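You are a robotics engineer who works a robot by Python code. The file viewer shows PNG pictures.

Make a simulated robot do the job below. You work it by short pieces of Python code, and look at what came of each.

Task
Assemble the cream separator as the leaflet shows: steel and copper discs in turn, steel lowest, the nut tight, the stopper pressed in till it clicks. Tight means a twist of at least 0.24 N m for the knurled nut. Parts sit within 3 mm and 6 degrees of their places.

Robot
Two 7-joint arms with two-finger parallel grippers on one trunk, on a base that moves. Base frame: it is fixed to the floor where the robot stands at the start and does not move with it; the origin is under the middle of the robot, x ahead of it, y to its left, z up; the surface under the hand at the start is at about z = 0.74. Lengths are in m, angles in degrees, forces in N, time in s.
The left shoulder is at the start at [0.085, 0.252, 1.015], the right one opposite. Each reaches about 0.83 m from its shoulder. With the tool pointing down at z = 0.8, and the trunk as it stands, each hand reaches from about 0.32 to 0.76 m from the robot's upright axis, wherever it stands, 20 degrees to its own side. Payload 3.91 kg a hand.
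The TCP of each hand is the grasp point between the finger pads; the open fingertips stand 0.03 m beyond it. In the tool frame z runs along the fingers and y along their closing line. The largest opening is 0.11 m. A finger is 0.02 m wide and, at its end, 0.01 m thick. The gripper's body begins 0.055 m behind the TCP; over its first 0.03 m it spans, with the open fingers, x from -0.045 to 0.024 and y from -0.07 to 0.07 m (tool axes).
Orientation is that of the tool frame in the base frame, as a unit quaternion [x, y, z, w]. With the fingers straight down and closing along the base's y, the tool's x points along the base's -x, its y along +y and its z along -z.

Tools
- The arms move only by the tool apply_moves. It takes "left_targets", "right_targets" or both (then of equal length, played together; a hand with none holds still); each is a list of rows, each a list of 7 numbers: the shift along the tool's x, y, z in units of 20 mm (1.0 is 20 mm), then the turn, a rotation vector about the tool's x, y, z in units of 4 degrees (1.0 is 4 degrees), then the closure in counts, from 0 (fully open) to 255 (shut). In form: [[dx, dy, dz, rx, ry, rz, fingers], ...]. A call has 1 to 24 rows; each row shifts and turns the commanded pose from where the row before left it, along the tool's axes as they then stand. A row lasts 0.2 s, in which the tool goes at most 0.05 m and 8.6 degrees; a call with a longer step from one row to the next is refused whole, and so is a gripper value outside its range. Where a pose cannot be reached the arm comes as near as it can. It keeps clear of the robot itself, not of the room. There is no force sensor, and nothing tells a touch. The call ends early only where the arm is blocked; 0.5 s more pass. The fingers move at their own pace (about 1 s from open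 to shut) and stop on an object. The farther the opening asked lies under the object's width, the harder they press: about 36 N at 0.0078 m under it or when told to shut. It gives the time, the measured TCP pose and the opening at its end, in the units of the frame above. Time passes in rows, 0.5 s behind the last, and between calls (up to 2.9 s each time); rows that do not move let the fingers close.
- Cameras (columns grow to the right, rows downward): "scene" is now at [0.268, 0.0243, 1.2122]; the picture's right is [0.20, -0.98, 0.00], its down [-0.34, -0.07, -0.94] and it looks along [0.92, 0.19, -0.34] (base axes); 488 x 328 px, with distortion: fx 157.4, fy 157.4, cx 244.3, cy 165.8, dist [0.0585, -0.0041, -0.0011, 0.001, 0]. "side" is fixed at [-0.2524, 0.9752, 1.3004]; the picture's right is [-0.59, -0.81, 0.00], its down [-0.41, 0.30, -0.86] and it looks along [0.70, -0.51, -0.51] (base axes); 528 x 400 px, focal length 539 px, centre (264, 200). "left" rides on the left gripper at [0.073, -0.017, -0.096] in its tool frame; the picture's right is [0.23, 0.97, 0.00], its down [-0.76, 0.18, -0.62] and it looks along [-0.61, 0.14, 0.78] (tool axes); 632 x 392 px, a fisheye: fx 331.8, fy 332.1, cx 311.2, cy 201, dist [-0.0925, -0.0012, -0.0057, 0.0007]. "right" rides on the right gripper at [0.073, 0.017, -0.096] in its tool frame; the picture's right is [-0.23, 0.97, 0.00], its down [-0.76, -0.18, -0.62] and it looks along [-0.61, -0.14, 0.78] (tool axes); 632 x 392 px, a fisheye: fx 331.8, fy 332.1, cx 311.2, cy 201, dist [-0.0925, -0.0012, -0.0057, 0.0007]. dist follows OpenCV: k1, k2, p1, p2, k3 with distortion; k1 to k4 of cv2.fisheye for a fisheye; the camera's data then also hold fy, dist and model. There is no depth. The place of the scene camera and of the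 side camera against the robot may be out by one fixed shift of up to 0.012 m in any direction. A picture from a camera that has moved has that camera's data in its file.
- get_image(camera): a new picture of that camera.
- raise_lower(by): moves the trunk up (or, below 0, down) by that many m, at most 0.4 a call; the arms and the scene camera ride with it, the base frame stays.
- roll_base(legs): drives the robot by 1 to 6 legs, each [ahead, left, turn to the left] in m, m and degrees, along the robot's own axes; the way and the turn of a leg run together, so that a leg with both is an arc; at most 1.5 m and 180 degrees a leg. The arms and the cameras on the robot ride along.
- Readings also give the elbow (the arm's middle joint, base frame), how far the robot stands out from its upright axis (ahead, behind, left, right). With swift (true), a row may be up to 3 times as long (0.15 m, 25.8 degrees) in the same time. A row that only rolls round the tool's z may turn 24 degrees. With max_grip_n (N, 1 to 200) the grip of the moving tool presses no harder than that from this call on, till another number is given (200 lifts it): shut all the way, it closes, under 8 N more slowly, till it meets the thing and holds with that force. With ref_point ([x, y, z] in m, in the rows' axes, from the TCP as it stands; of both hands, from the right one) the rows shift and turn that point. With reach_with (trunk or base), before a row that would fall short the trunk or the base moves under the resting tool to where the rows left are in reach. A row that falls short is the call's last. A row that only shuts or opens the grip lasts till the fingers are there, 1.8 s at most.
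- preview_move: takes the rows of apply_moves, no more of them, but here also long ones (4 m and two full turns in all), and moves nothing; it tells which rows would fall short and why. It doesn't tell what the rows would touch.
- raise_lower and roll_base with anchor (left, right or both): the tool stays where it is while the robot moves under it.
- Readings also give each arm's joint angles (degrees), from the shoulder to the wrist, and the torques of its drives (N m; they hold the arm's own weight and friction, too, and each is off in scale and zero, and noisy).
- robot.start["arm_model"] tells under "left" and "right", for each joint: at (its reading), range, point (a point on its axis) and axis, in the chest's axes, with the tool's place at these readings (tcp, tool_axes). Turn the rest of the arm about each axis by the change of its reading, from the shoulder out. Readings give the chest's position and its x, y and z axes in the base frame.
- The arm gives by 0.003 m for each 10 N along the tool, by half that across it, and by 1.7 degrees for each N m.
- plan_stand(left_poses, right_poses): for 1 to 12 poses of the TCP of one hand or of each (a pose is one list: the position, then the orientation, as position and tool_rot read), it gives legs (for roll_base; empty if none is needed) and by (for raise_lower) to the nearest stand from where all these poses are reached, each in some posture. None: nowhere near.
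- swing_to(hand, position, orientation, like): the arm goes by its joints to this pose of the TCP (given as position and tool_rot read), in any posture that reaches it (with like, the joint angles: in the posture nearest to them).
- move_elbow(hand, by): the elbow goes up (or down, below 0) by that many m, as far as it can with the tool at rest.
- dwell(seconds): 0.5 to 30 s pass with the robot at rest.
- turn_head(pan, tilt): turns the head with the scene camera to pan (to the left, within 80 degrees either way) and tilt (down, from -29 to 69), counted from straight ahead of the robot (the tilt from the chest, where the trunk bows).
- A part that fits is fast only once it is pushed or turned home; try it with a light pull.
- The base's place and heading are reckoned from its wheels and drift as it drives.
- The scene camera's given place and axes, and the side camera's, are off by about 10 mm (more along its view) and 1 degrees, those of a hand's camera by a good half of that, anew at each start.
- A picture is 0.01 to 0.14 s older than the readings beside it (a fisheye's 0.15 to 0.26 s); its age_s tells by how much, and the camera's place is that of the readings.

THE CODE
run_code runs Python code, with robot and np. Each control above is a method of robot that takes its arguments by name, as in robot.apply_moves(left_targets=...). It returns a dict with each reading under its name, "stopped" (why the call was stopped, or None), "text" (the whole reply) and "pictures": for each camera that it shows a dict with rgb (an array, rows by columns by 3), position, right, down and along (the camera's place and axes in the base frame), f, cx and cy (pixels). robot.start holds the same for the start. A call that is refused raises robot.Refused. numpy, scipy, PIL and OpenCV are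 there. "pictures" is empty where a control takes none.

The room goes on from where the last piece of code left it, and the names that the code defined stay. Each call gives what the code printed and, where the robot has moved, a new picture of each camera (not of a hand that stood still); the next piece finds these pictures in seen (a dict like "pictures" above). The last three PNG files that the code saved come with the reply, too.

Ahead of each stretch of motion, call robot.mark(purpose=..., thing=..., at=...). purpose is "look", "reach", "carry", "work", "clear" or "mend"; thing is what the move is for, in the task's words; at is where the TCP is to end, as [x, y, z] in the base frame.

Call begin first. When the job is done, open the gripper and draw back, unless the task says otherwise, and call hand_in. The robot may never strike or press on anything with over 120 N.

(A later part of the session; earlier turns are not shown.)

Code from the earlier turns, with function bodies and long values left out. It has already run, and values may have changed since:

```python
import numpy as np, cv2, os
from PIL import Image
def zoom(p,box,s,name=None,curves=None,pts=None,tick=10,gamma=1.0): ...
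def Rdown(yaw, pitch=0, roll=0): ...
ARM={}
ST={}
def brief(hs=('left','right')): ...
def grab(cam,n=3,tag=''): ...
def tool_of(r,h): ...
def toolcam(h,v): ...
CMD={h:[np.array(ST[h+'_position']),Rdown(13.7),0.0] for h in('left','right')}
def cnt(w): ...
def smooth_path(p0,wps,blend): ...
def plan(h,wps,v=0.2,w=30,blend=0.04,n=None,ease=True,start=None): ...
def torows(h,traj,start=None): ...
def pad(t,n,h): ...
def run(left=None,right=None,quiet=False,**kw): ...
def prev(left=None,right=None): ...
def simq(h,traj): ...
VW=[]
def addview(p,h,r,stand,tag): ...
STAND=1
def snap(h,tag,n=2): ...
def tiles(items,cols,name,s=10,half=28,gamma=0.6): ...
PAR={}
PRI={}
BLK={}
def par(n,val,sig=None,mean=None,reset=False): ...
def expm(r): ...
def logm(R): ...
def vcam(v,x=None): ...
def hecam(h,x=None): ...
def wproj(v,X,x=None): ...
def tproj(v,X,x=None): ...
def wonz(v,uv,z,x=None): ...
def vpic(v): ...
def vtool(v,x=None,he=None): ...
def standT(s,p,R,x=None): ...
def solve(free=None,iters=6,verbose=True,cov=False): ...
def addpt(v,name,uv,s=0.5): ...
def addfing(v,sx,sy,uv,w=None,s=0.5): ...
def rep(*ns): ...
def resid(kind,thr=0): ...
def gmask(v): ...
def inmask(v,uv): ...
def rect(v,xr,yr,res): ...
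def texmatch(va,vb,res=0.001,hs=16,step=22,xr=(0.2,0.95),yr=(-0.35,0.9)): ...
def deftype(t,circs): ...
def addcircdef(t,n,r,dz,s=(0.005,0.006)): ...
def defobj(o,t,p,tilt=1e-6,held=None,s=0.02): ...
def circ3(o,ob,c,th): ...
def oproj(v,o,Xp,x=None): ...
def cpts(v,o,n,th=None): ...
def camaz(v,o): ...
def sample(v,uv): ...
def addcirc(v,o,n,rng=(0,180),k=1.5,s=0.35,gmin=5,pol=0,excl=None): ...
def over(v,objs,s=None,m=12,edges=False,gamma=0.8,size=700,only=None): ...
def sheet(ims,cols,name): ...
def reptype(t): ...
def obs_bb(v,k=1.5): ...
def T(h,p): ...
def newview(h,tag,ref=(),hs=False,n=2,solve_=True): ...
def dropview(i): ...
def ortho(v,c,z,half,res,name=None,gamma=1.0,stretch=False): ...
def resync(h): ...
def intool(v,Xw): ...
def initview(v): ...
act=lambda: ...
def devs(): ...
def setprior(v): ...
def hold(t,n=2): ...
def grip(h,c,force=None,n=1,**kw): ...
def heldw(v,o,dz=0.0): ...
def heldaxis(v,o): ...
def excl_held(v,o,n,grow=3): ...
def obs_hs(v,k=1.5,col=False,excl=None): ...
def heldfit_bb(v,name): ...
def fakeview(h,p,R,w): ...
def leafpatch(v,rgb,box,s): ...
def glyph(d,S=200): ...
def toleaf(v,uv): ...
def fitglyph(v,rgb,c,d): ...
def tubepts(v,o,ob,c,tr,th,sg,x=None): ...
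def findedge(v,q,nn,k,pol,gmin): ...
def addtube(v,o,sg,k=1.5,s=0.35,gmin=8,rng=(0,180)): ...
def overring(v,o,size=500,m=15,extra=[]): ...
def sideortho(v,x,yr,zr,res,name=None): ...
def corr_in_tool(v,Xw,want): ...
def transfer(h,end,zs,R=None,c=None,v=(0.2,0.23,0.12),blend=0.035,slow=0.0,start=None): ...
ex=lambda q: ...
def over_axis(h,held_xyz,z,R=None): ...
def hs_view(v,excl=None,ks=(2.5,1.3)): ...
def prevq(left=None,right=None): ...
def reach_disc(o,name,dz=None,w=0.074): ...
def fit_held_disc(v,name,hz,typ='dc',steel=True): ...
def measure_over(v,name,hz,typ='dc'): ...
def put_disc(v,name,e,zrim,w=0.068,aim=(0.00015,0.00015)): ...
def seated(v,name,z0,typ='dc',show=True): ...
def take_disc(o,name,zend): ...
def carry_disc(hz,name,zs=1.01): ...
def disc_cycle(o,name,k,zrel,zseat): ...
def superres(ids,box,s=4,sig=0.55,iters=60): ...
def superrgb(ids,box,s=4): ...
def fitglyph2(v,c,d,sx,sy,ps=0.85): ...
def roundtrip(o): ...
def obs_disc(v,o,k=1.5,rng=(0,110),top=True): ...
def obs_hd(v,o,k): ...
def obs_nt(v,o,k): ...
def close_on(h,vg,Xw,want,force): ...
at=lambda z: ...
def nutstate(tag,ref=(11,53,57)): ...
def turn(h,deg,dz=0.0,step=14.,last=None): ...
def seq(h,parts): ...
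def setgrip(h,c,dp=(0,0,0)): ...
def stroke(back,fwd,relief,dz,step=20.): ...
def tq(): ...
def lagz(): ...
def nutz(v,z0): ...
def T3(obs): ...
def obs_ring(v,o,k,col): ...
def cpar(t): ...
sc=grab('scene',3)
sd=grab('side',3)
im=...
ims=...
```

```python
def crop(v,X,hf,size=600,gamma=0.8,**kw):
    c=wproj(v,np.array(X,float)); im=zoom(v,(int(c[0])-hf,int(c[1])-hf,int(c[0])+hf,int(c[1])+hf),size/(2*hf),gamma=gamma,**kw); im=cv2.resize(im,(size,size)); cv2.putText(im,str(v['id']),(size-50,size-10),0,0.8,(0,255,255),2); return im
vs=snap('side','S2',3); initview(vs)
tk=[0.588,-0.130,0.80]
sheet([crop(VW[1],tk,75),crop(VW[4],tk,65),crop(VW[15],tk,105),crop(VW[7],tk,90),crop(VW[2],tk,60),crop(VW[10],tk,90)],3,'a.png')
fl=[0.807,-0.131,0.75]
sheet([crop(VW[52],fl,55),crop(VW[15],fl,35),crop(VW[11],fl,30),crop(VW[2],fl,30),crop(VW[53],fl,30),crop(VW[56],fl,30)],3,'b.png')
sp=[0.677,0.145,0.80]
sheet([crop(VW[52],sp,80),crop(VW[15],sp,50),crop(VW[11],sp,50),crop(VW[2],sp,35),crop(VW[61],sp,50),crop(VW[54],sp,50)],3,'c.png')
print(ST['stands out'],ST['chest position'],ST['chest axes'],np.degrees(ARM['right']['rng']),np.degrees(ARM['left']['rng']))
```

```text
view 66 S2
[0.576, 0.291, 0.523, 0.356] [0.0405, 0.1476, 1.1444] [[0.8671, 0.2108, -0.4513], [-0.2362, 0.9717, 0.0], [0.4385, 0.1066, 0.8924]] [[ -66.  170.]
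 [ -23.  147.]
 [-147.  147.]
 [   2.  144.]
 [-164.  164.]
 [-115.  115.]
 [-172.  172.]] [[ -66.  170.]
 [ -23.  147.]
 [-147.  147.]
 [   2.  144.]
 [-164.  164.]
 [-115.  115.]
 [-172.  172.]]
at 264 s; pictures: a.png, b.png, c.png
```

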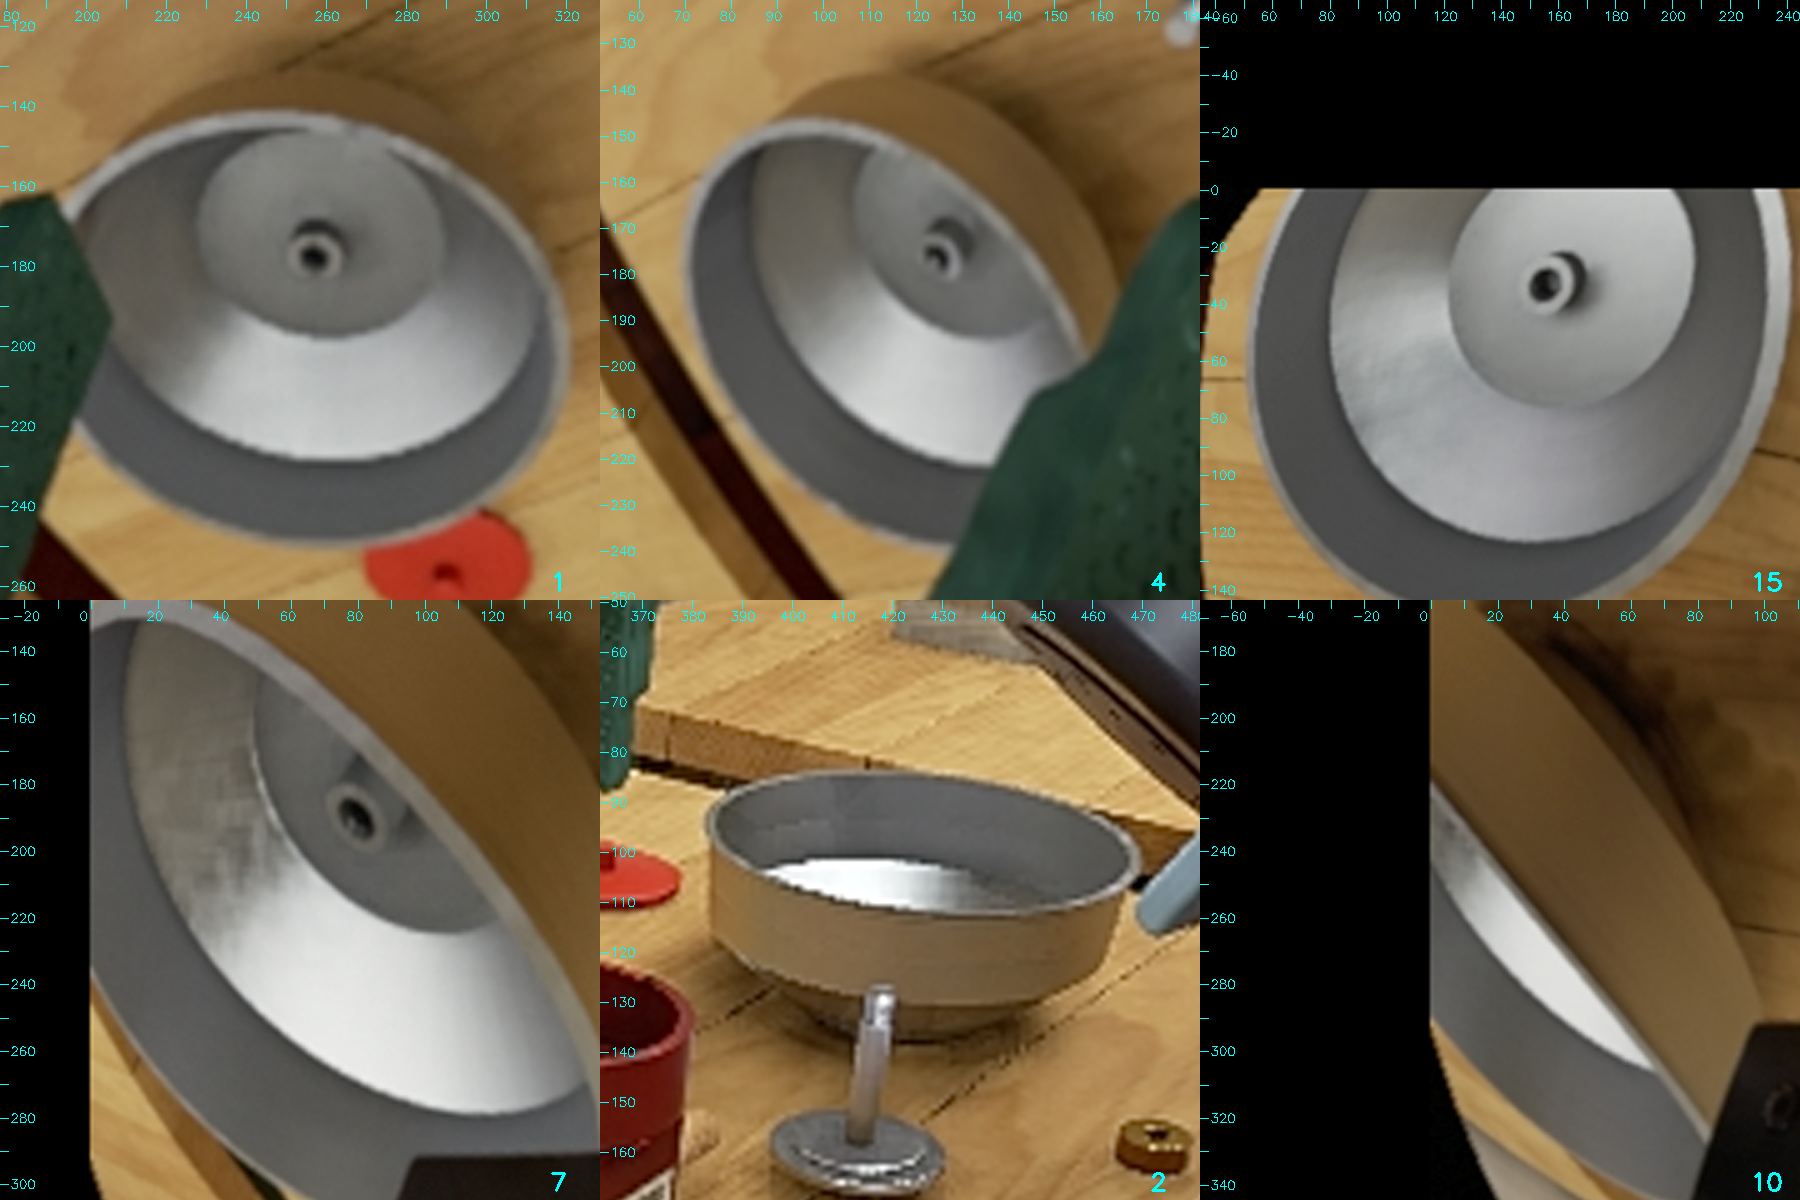

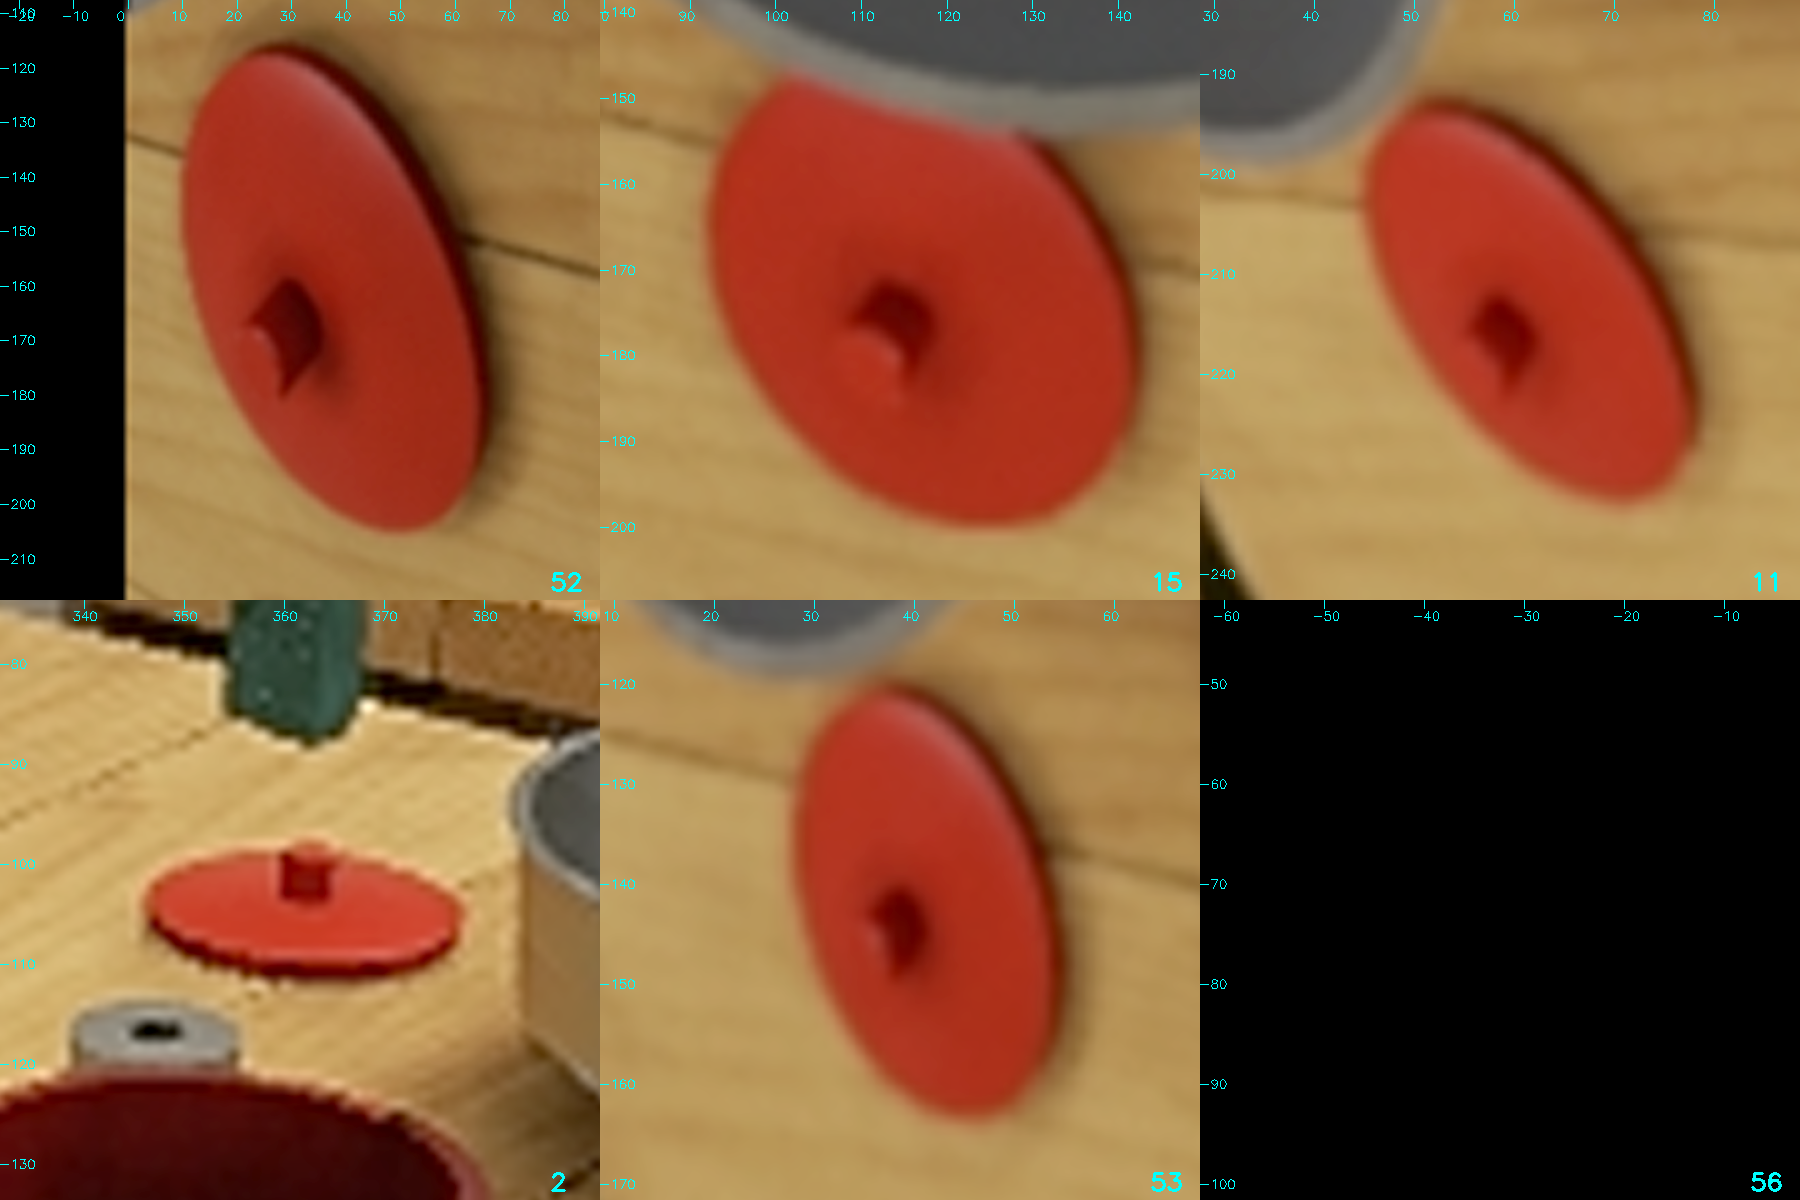

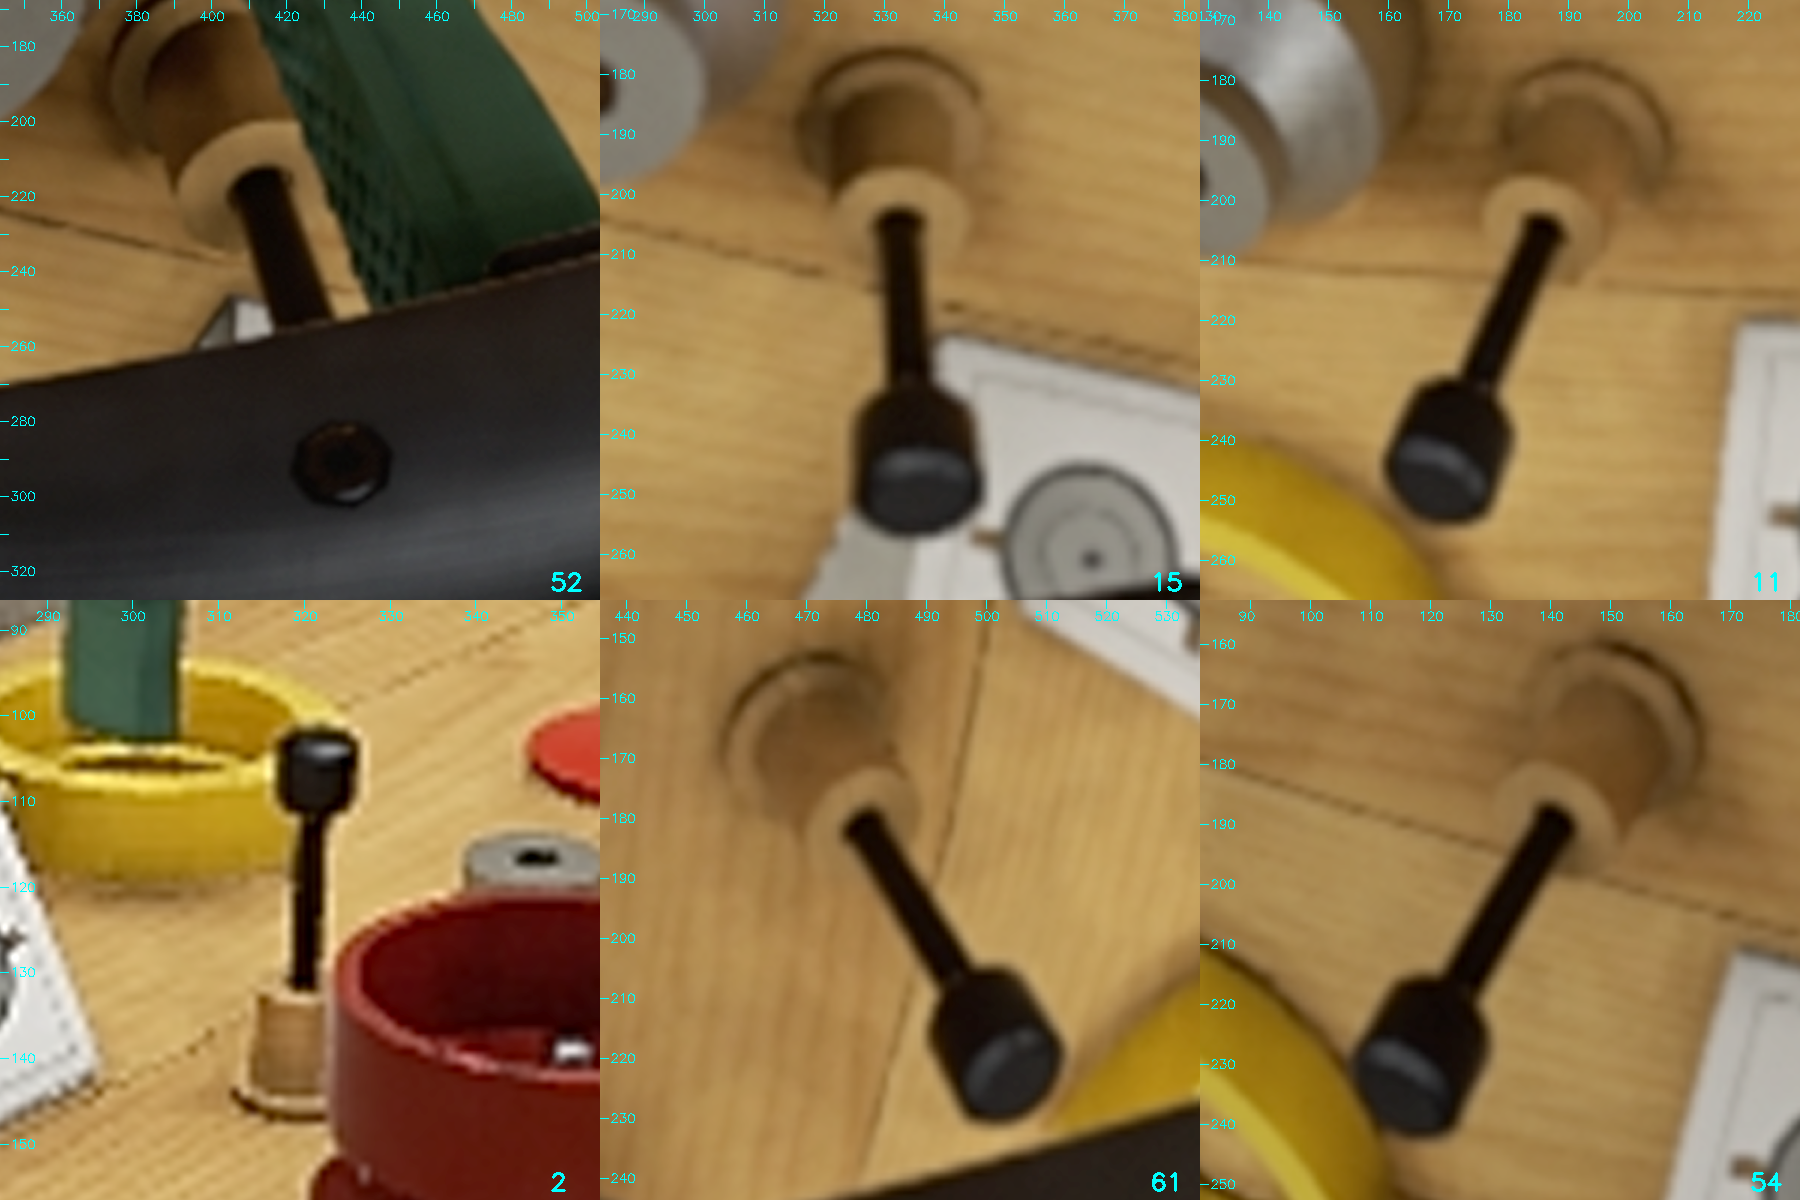

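```python
def fitcirc(obs,z0,r0,c0):
    from scipy.optimize import least_squares
    def f(x):
        return np.concatenate([np.linalg.norm(wonz(VW[i],np.array(uv,float),x[2])[:,:2]-x[:2],axis=1)-x[3] for i,uv in obs])
    s=least_squares(f,[c0[0],c0[1],z0,r0]); return np.round(s.x,4),np.round(np.abs(s.fun).max()*1000,1)
def P(cv,hf,pts,size=600):   # crop pixel -> image pixel
    i,X=cv; c=wproj(VW[i],np.array(X,float)); s=size/(2*hf); return [((int(c[0])-hf)+(a+0.5)/s-0.5,(int(c[1])-hf)+(b+0.5)/s-0.5) for a,b in pts]
rim=[(1,P((1,tk),75,[(280,110),(480,180),(569,350),(480,510),(320,547),(130,480)])),(4,P((4,tk),65,[(85,260),(200,118),(380,210),(150,450),(330,548)])),(15,P((15,tk),105,[(47,350),(100,520),(590,250),(520,490)])),(2,P((2,tk),60,[(105,222),(280,169),(543,262),(350,315)]))]
print('rim',fitcirc(rim,0.83,0.1,tk))
kn=[(1,P((1,tk),75,[(320,461),(200,432),(480,400)])),(4,P((4,tk),65,[(151,220),(230,390),(380,466)])),(15,P((15,tk),105,[(131,370),(200,495),(340,542),(480,490)]))]
print('knee',fitcirc(kn,0.79,0.1,tk))
fo=[(1,P((1,tk),75,[(198,220),(330,338),(445,240)])),(4,P((4,tk),65,[(253,200),(320,305),(410,338)])),(15,P((15,tk),105,[(248,280),(360,407),(494,260)]))]
print('floor',fitcirc(fo,0.75,0.055,tk))
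print(PAR['p_tankboss'],PAR['p_float'],PAR['p_stopper'])
```

```text
rim (array([ 0.585 , -0.1283,  0.8384,  0.1082]), np.float64(6.1))
knee (array([ 0.5941, -0.1357,  0.7775,  0.1012]), np.float64(3.1))
floor (array([ 0.5917, -0.1332,  0.7401,  0.0578]), np.float64(3.9))
[ 0.5871 -0.1298  0.7646] [ 0.8069 -0.1312  0.767 ] [0.6771 0.1449 0.8501]
at 264 s; pictures: none, as the robot has not moved
```

```python
print('rim',fitcirc(rim[:3],0.83,0.1,tk))
deftype('tk',{'to':(0.107,0),'ti':(0.102,0),'kn':(0.102,-0.05),'fl':(0.056,-0.085),'bo':(0.0095,-0.069),'bi':(0.005,-0.069)})
defobj('tk','tk',[0.5875,-0.130,0.834])
sheet([over(VW[i],['tk'],size=600) for i in(1,4,15,7,2,11)],3,'a.png')
```

```text
rim (array([ 0.5813, -0.1252,  0.8438,  0.1057]), np.float64(5.0))
at 264 s; pictures: a.png
```

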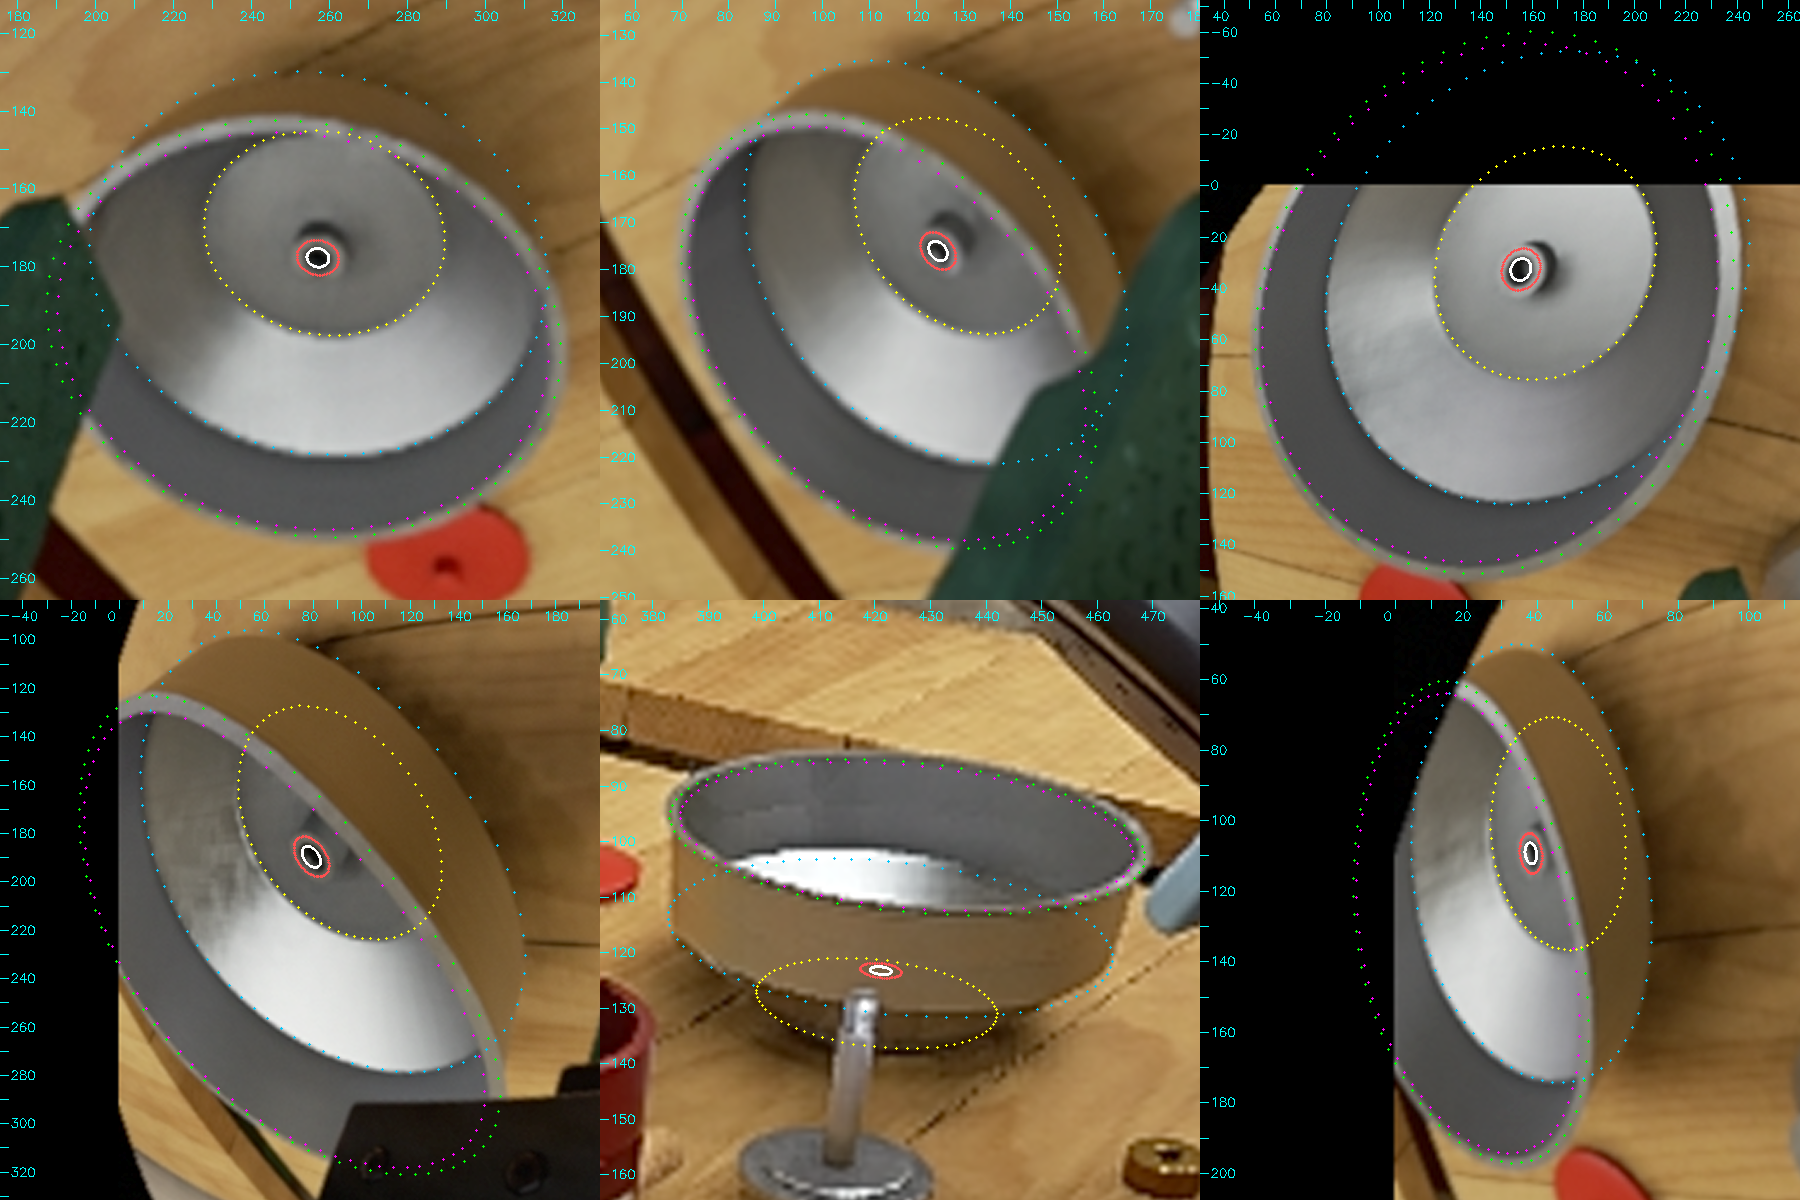

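```python
addcircdef('tk','ko',0.106,-0.045)
def obs_tk(v,o,k,excl=None):
    return [addcirc(v,o,'to',(0,180),k,pol=(-0.2,-0.5,-1),excl=excl,gmin=6),addcirc(v,o,'ti',(100,180),k,pol=1,excl=excl),addcirc(v,o,'kn',(115,180),k,pol=-1,excl=excl),addcirc(v,o,'fl',(110,180),k,excl=excl,gmin=4),
            addcirc(v,o,'bi',(0,180),k,pol=1,excl=excl),addcirc(v,o,'bo',(0,70),k,pol=-1,excl=excl,gmin=4)]
TKV=[1,4,15,7,11,2]
for k in(2.5,1.5,1.2):
    m=[obs_tk(VW[i],'tk',k) for i in TKV]
    for i in (2,):
        for n in('fl','bi','bo'): BLK.pop(('ci',i,'tk',n),None)
    solve(free=['o_tk']+cpar('tk'),verbose=False)
print(m); rep('o_tk'); reptype('tk')
deftype('fl',{'to':(0.044,0),'kt':(0.007,0.017),'kb':(0.007,0.005)}); defobj('fl','fl',[0.807,-0.131,0.747])
deftype('sp',{'to':(0.009,0),'ks':(0.011,-0.003),'kb':(0.011,-0.018),'ho':(0.015,-0.078),'hi':(0.005,-0.078)}); defobj('sp','sp',[0.677,0.145,0.850])
sheet([over(VW[i],['tk'],size=600) for i in(1,15,2)]+[over(VW[i],['fl'],size=600) for i in(52,15,2)]+[over(VW[i],['sp'],size=600) for i in(15,61,2)],3,'a.png')
```

```text
[[63, 40, 35, 22, 16, 7], [45, 29, 24, 16, 13, 7], [49, 37, 39, 34, 16, 7], [41, 19, 36, 35, 16, 8], [29, 13, 14, 16, 13, 7], [36, 17, 10, 0, 0, 0]]
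o_tk [ 588.63 -130.21  834.72   -0.     -0.  ] +- [0.11 0.1  0.13 0.   0.  ]
c_tk_to [110.07   0.  ] +- [0.09 0.  ]
c_tk_ti [103.6   -0.38] +- [0.25 0.24]
c_tk_kn [ 98.6  -48.67] +- [0.3  0.28]
c_tk_fl [ 56.19 -85.14] +- [0.24 0.29]
c_tk_bo [ 11.95 -70.54] +- [0.24 0.35]
c_tk_bi [  6.74 -70.17] +- [0.07 0.16]
c_tk_ko [106. -45.] +- [4.99 5.99]
at 264 s; pictures: a.png
```

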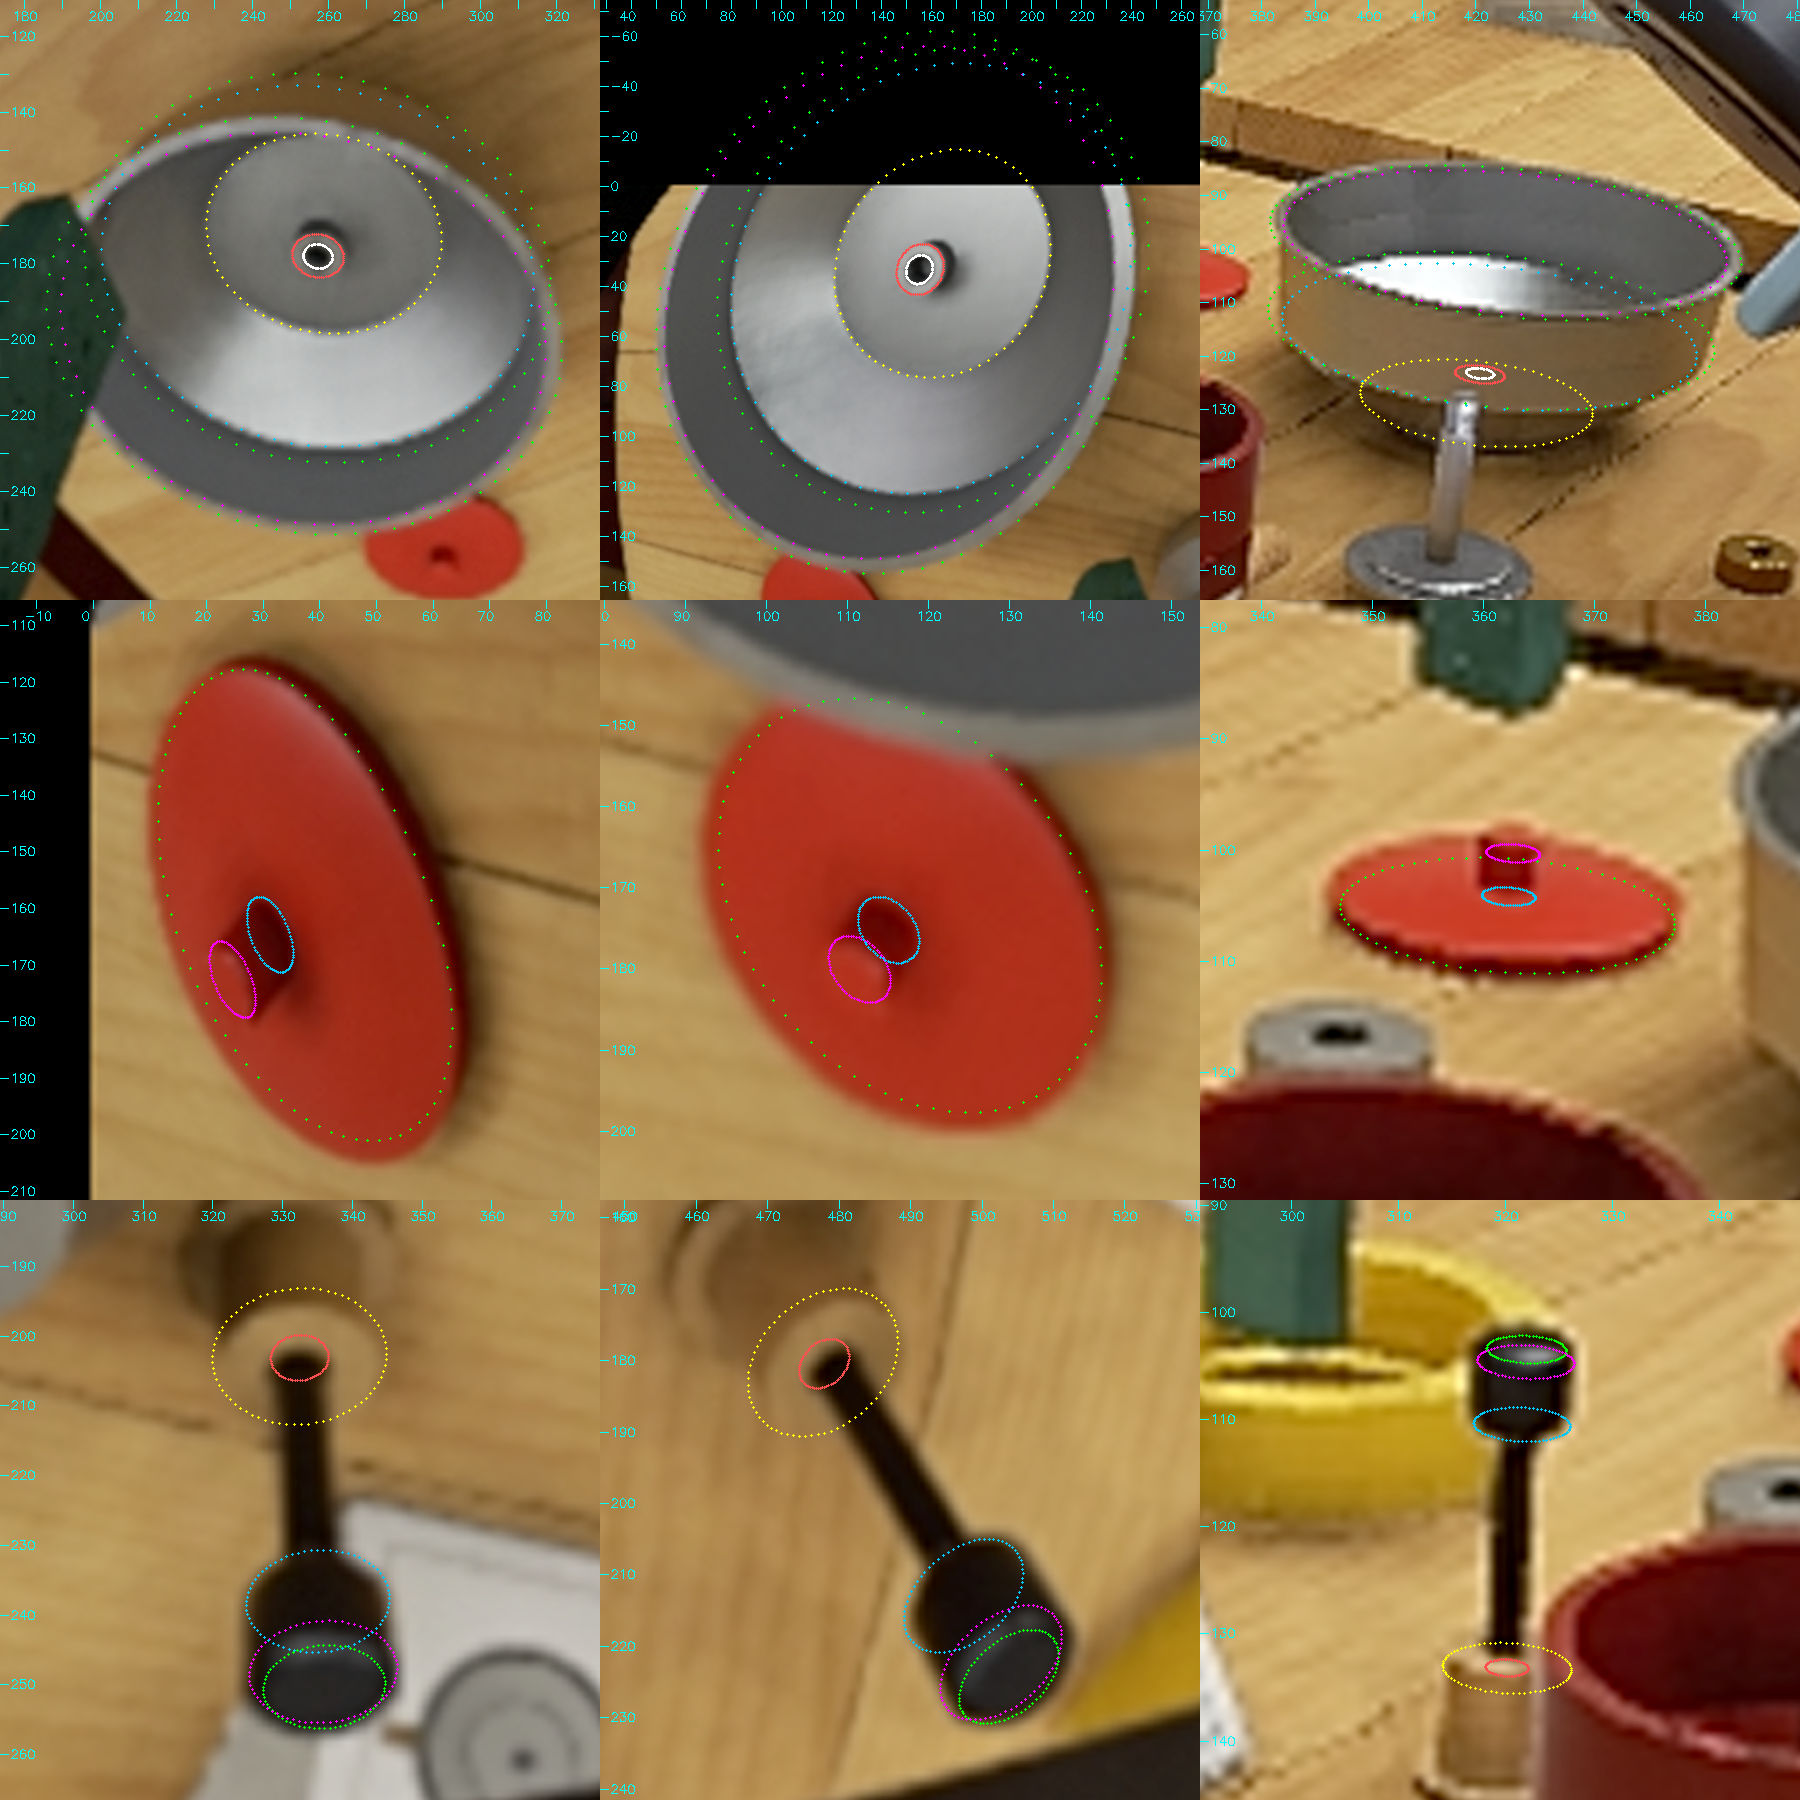

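```python
reptype('bl'); reptype('yl'); reptype('cp'); rep('o_bl','o_yl','o_cp','o_hs','p_boltFL','p_boltFR','p_boltBL','p_boltBR')
for a,b in(('p_boltFL','p_boltFR'),('p_boltBL','p_boltBR')):
    d=PAR[a]-PAR[b]; print(np.degrees(np.arctan2(d[1],d[0]))-90,np.linalg.norm(d))
for a,b in(('p_boltBL','p_boltFL'),('p_boltBR','p_boltFR')):
    d=PAR[a]-PAR[b]; print(np.degrees(np.arctan2(d[1],d[0])),np.linalg.norm(d))
YW=13.6; U3=np.array([np.cos(np.radians(YW)),np.sin(np.radians(YW)),0]); V3=np.array([-U3[1],U3[0],0]); Z3=np.array([0,0,1.])
def az(a): return np.array([np.cos(np.radians(a)),np.sin(np.radians(a)),0])
def xyz(p,z): return np.array([p[0],p[1],z],float)
HS=PAR['o_hs'][:3].copy()
def keyprev(h,keys,d,dz=0,dv=0):
    t=[(np.array(p)-d*U3-dv*V3-dz*Z3,R,100.) for p,R in keys]
    s=robot.preview_move(**{h+'_targets':torows(h,t)})['text']; return s,t
bl=PAR['o_bl'][:3]; yl=PAR['o_yl'][:3]; cp=PAR['o_cp'][:3]; tkc=PAR['o_tk'][:3]; flc=np.array([0.807,-0.131,0]); spc=np.array([0.677,0.145,0])
def Lkeys(phi,phc):
    R=Rdown(phi-90); Rc=Rdown(phc-90); g=bl+0.058*az(phi); p=HS+0.058*az(phi); gc=cp+0.055*az(phc); pc=HS+0.055*az(phc)
    return [(xyz(g,0.88),R),(xyz(g,0.79),R),(xyz(g,0.88),R),(xyz(p,1.015),R),(xyz(p,0.918),R),(xyz(p,1.0),R),(xyz(gc,0.9),Rc),(xyz(gc,0.804),Rc),(xyz(gc,0.95),Rc),(xyz(pc,1.035),Rc),(xyz(pc,0.992),Rc),(xyz(pc,1.06),Rc)]
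def Rkeys(ph):
    R=Rdown(ph-270); R2=Rdown(ph-90); g=yl+0.058*az(ph); p=HS-0.058*az(ph); R0=Rdown(YW); R1=Rdown(45)
    return [(xyz(HS,1.0),CMD['right'][1]),(xyz(g,0.9),R),(xyz(g,0.79),R),(xyz(g,0.92),R),(xyz((g+p)/2-0.05*V3,1.0),Rdown(ph-180)),(xyz(p,1.015),R2),(xyz(p,0.946),R2),(xyz(p,1.02),R2),(xyz(flc,0.9),R0),(xyz(flc,0.785),R0),(xyz(flc,0.9),R0),(xyz(HS,1.05),R1),(xyz(HS,1.0),R1),(xyz(HS,1.06),R1),(xyz(tkc,0.92),R0),(xyz(tkc,0.782),R0),(xyz(tkc,0.95),R0),(xyz(HS,1.05),R1),(xyz(HS,1.02),R1),(xyz(HS,1.13),R1),(xyz(spc,0.86),R1),(xyz(spc,1.1),R1),(xyz(HS,1.21),R1),(xyz(HS,1.1),R1)]
for d in(0.09,0.11,0.13):
    for h,k in(('left',Lkeys(YW+145,YW+90)),('right',Rkeys(YW+180))):
        try:
            s,t=keyprev(h,k,d); print(d,h,s[:900])
        except Exception as e: print(d,h,e)
```

```text
c_bl_to [65.73  0.  ] +- [0.31 0.  ]
c_bl_ti [51.55  0.19] +- [0.25 0.43]
c_bl_bo [ 65.63 -30.06] +- [0.27 0.47]
c_bl_hi [ 46.2 -35.9] +- [0.63 0.69]
c_yl_to [65.21  0.  ] +- [0.39 0.  ]
c_yl_ti [51.16 -0.24] +- [0.36 0.45]
c_yl_bo [ 60.18 -39.54] +- [0.58 0.6 ]
c_yl_hi [ 46.2 -35.9] +- [4.99 5.99]
c_cp_to [58.22 -0.  ] +- [0.07 0.  ]
c_cp_ti [51.36 -0.01] +- [0.16 0.16]
c_cp_bo [ 57.62 -49.56] +- [0.2  0.25]
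c_cp_fl [ 51. -29.] +- [4.99 5.99]
c_cp_ln [ 58. -38.] +- [4.99 5.99]
o_bl [652.36 715.66 775.94  -0.    -0.  ] +- [0.19 0.12 0.34 0.   0.  ]
o_yl [874.32  48.04 776.91  -0.     0.  ] +- [1.21 0.44 0.82 0.   0.  ]
o_cp [447.12 801.65 795.35   0.    -0.  ] +- [0.07 0.1  0.1  0.   0.  ]
o_hs [467.44 248.   874.36  -0.     0.  ] +- [0.3  0.23 0.27 0.   0.  ]
p_boltFL [396.99 302.5  754.42] +- [0.38 0.37 0.63]
p_boltFR [430.66 166.71 754.36] +- [0.41 0.33 0.68]
p_boltBL [503.84 328.73 754.5 ] +- [0.7  0.45 1.14]
p_boltBR [537.49 192.81 754.58] +- [1.17 0.96 1.62]
13.924695296762877 0.13989600510713826
13.904406791746737 0.14002990782192018
13.795327797631765 0.11002114698832831
13.72551674529518 0.10997213615325253
0.09 left every row is in reach
0.09 right row 21 goes too far
0.11 left every row is in reach
0.11 right row 21 goes too far
0.13 left every row is in reach
0.13 right row 21 goes too far
at 264 s; pictures: scene, side
```

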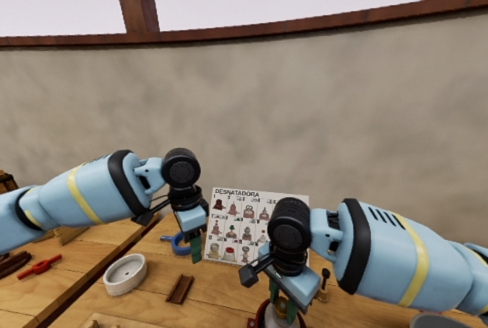

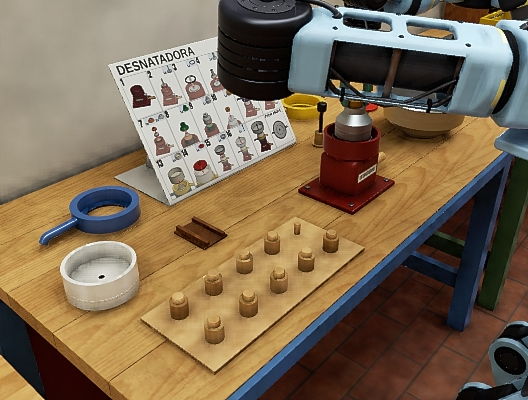

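```python
YW=13.85; U3=az(YW); V3=az(YW+90)
for d in(0.08,0.10,0.12):
    k=Rkeys(YW+180)
    for nm,kk in(('A',k[:14]),('B',k[:1]+k[14:])):
        try:
            s,t=keyprev('right',kk,d); print(d,nm,s[:1200])
        except Exception as e: print(d,nm,e)
for d in (0.10,):
    for h,k in(('left',Lkeys(YW+145,YW+90)),('right',Rkeys(YW+180))):
        t=[(np.array(p)-d*U3,R,100.) for p,R in k]; print(h); print(simq(h,t))
```

```text
0.08 A right hand would fall short: row 3 (row 3: the arm is stretched; short by 0.024 m and 0.0 degrees; another posture of the arm reaches the last pose; with reach_with the robot looks for a place from which the rows are in reach)
0.08 B every row is in reach
0.1 A every row is in reach
0.1 B every row is in reach
0.12 A every row is in reach
0.12 B every row is in reach
left
[[ 109.    44.   -86.    54.    87.   -85.    65.     0. ]
 [ 100.    40.   -87.    45.    86.   -76.    61.     0. ]
 [ 109.    44.   -87.    54.    87.   -85.    65.     0. ]
 [ 121.    19.   -81.   123.    99.   -97.   160.     0.1]
 [ 112.    19.   -91.   124.    85.   -91.   160.     0. ]
 [ 120.    19.   -82.   124.    97.   -96.   160.     0.1]
 [ 107.    73.   -85.    72.    88.   -85.    -0.     0. ]
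 [  97.    69.   -88.    66.    90.   -72.    -2.     0. ]
 [ 113.    73.   -83.    73.    88.   -92.    -0.     0. ]
 [ 123.    23.   -80.   116.   101.   -98.    95.     0.1]
 [ 119.    24.   -84.   118.    95.   -95.    95.     0. ]
 [ 125.    23.   -78.   115.   104.  -100.    94.     0.1]]
right
[[ 119.    15.   -83.   112.    95.   -96.   138.     0. ]
 [ 111.    26.   -87.    45.    86.   -87.   109.     0. ]
 [ 102.    19.   -88.    32.    85.   -77.   103.     0.1]
 [ 113.    26.   -87.    46.    86.   -89.   110.     0.1]
 [ 119.    36.   -84.    88.    92.   -97.    53.     0. ]
 [ 120.    14.   -82.   100.    95.   -98.    -4.     0. ]
 [ 114.    15.   -87.   101.    88.   -93.    -4.     0.1]
 [ 121.    14.   -82.   100.    95.   -99.    -4.     0.1]
 [ 110.    45.   -85.    54.    86.   -87.     8.     0. ]
 [ 100.    40.   -86.    43.    86.   -75.     4.     0. ]
 [ 110.    45.   -86.    54.    86.   -87.     8.     0. ]
 [ 124.    14.   -79.   109.   101.  -100.    65.     0. ]
 [ 119.    15.   -83.   112.    95.   -96.    66.     0. ]
 [ 125.    14.   -78.   109.   102.  -101.    65.     0. ]
 [ 107.    79.   -84.   118.    87.   -88.    39.     0. ]
 [  94.    73.   -93.   111.    74.   -70.    40.     0. ]
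 [ 110.    79.   -82.   119.    90.   -92.    40.     0. ]
 [ 123.    14.   -78.   109.   100.  -101.    66.     0.1]
 [ 120.    15.   -80.   111.    97.   -99.    66.     0. ]
 [ 130.    12.   -72.   103.   108.  -107.    64.     0. ]
 [ 105.    29.   -86.    84.    79.   -87.    23.     0. ]
 [ 126.    26.   -76.    79.    95.  -109.    23.     0. ]
 [ 140.    10.   -69.    93.   116.  -112.    60.     0.1]
 [ 129.    14.   -76.   106.   107.  -103.    64.     0. ]]
at 264 s; pictures: scene, side
```

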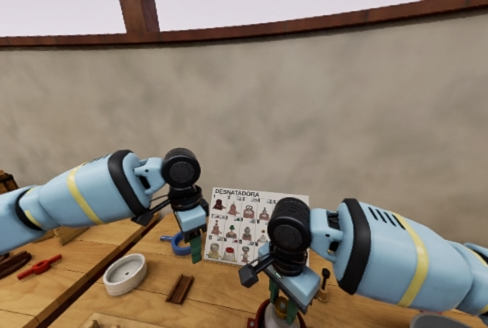

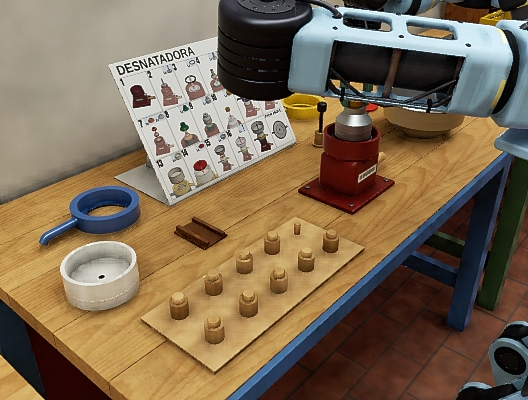

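```python
D=0.115; RW=0.0585; Rn=Rdown(YW-90)
gb=bl-RW*U3; gy=yl-RW*U3
pR=xyz(gy-D*U3,0.905); pL=xyz(gb-D*U3,0.895)
p0,R0,_=CMD['right']
st=[p0.copy(),R0,cnt(0.05)]
tr=[tuple(st)]+plan('right',[(xyz(p0,1.025),R0),(xyz(p0+(pR-p0)*0.55,1.0),Rdown(-55),cnt(0.04)),(T('right',pR),Rn,cnt(0.036))],v=[0.14,0.22,0.2],w=36,blend=[0.02,0.06],start=st)
tl=plan('left',[(T('left',pL),Rn,cnt(0.036))],v=0.12,w=30)
tl=[tuple(CMD['left'])]*3+tl
prevq(left=tl); prevq(right=tr); print(len(tr),len(tl))
print(np.round([np.r_[p,c] for p,R,c in tr],3))
print(PAR['st1'],PRI['st1'],PAR['st0'],STAND)
```

```text
13 15
[[  0.468   0.247   0.962 139.091]
 [  0.468   0.247   0.976 139.091]
 [  0.468   0.247   1.003 139.091]
 [  0.482   0.232   1.022 141.086]
 [  0.512   0.202   1.017 146.538]
 [  0.542   0.172   1.011 151.99 ]
 [  0.572   0.142   1.004 157.441]
 [  0.6     0.113   0.992 162.501]
 [  0.625   0.088   0.976 164.511]
 [  0.649   0.064   0.956 166.521]
 [  0.672   0.041   0.936 168.531]
 [  0.695   0.017   0.915 170.541]
 [  0.707   0.006   0.905 171.545]]
[ 0. -0. -0.] (array([0., 0., 0.]), array([0., 0., 0.])) [-0.0003  0.0036  0.003 ] 1
at 264 s; pictures: scene, side
```

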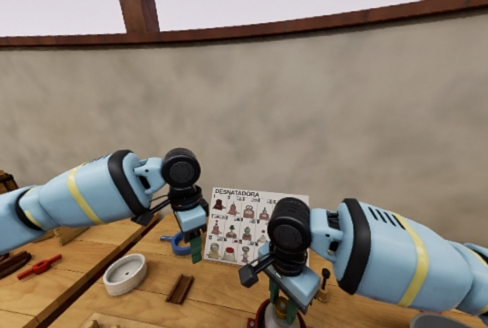

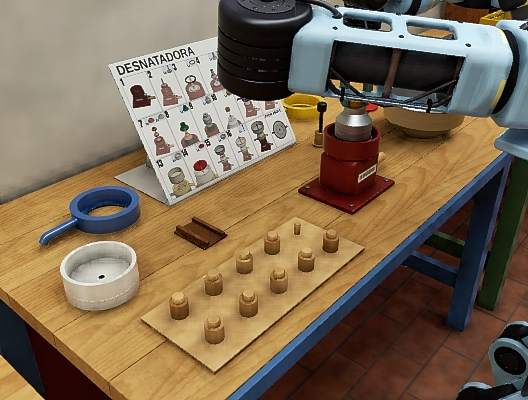

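```python
robot.mark(purpose='clear',thing='knurled nut',at=[float(a) for a in xyz(p0,1.015)])
t=[tuple(st)]+plan('right',[(xyz(p0,1.015),R0)],v=0.14,start=st)
r=run(right=t,quiet=True); print(r['stopped'],r['right_grip_width'],r['right_position'])
assert not r['stopped']
robot.mark(purpose='reach',thing='blue spout ring (left hand), yellow spout ring (right hand)',at=[float(a) for a in xyz(gb,0.895)])
tr=plan('right',[(xyz(p0+(pR-p0)*0.55,1.0),Rdown(-55),cnt(0.04)),(T('right',pR),Rn,cnt(0.036))],v=0.2,w=36,blend=0.06)
tl=plan('left',[(T('left',pL),Rn,cnt(0.036))],v=0.15,w=30)
r=run(left=tl,right=tr)
assert not r['stopped']
B0=np.array(ST['robot x, y, heading']); print(B0,ST['chest axes'],ST['chest position'])
PRE={h:tool_of(r,h) for h in('left','right')}
```

```text
None 0.0503 [0.4678, 0.248, 1.0142]
left cmd [0.4844 0.6731 0.895 ] read-cmd mm [-0.7  1.4  1.7] rot [-0.07 -0.09 -0.04] w 0.0376 
    q [109.2, 49.5, -84.7, 69.8, 85.5, -87.4, -69.8] tau [19.03, 1.25, 7.88, 0.61, 0.05, -0.08, -0.05]
right cmd [0.7069 0.0055 0.9047] read-cmd mm [-0.3  1.5  0.7] rot [-0.36  0.28 -0.04] w 0.0368 
    q [113.1, 29.5, -88.7, 53.4, 87.5, -87.8, 113.9] tau [20.75, 1.34, 6.93, 0.9, -0.02, 0.07, -0.09]
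t 267.8 rows 11 chest [0.0437, 0.147, 1.1414]
[-0.0038  0.1391 13.8   ] [[0.8644, 0.2102, -0.4567], [-0.2362, 0.9717, 0.0], [0.4438, 0.1079, 0.8896]] [0.0437, 0.147, 1.1414]
at 268 s; pictures: scene, right, left, side
```

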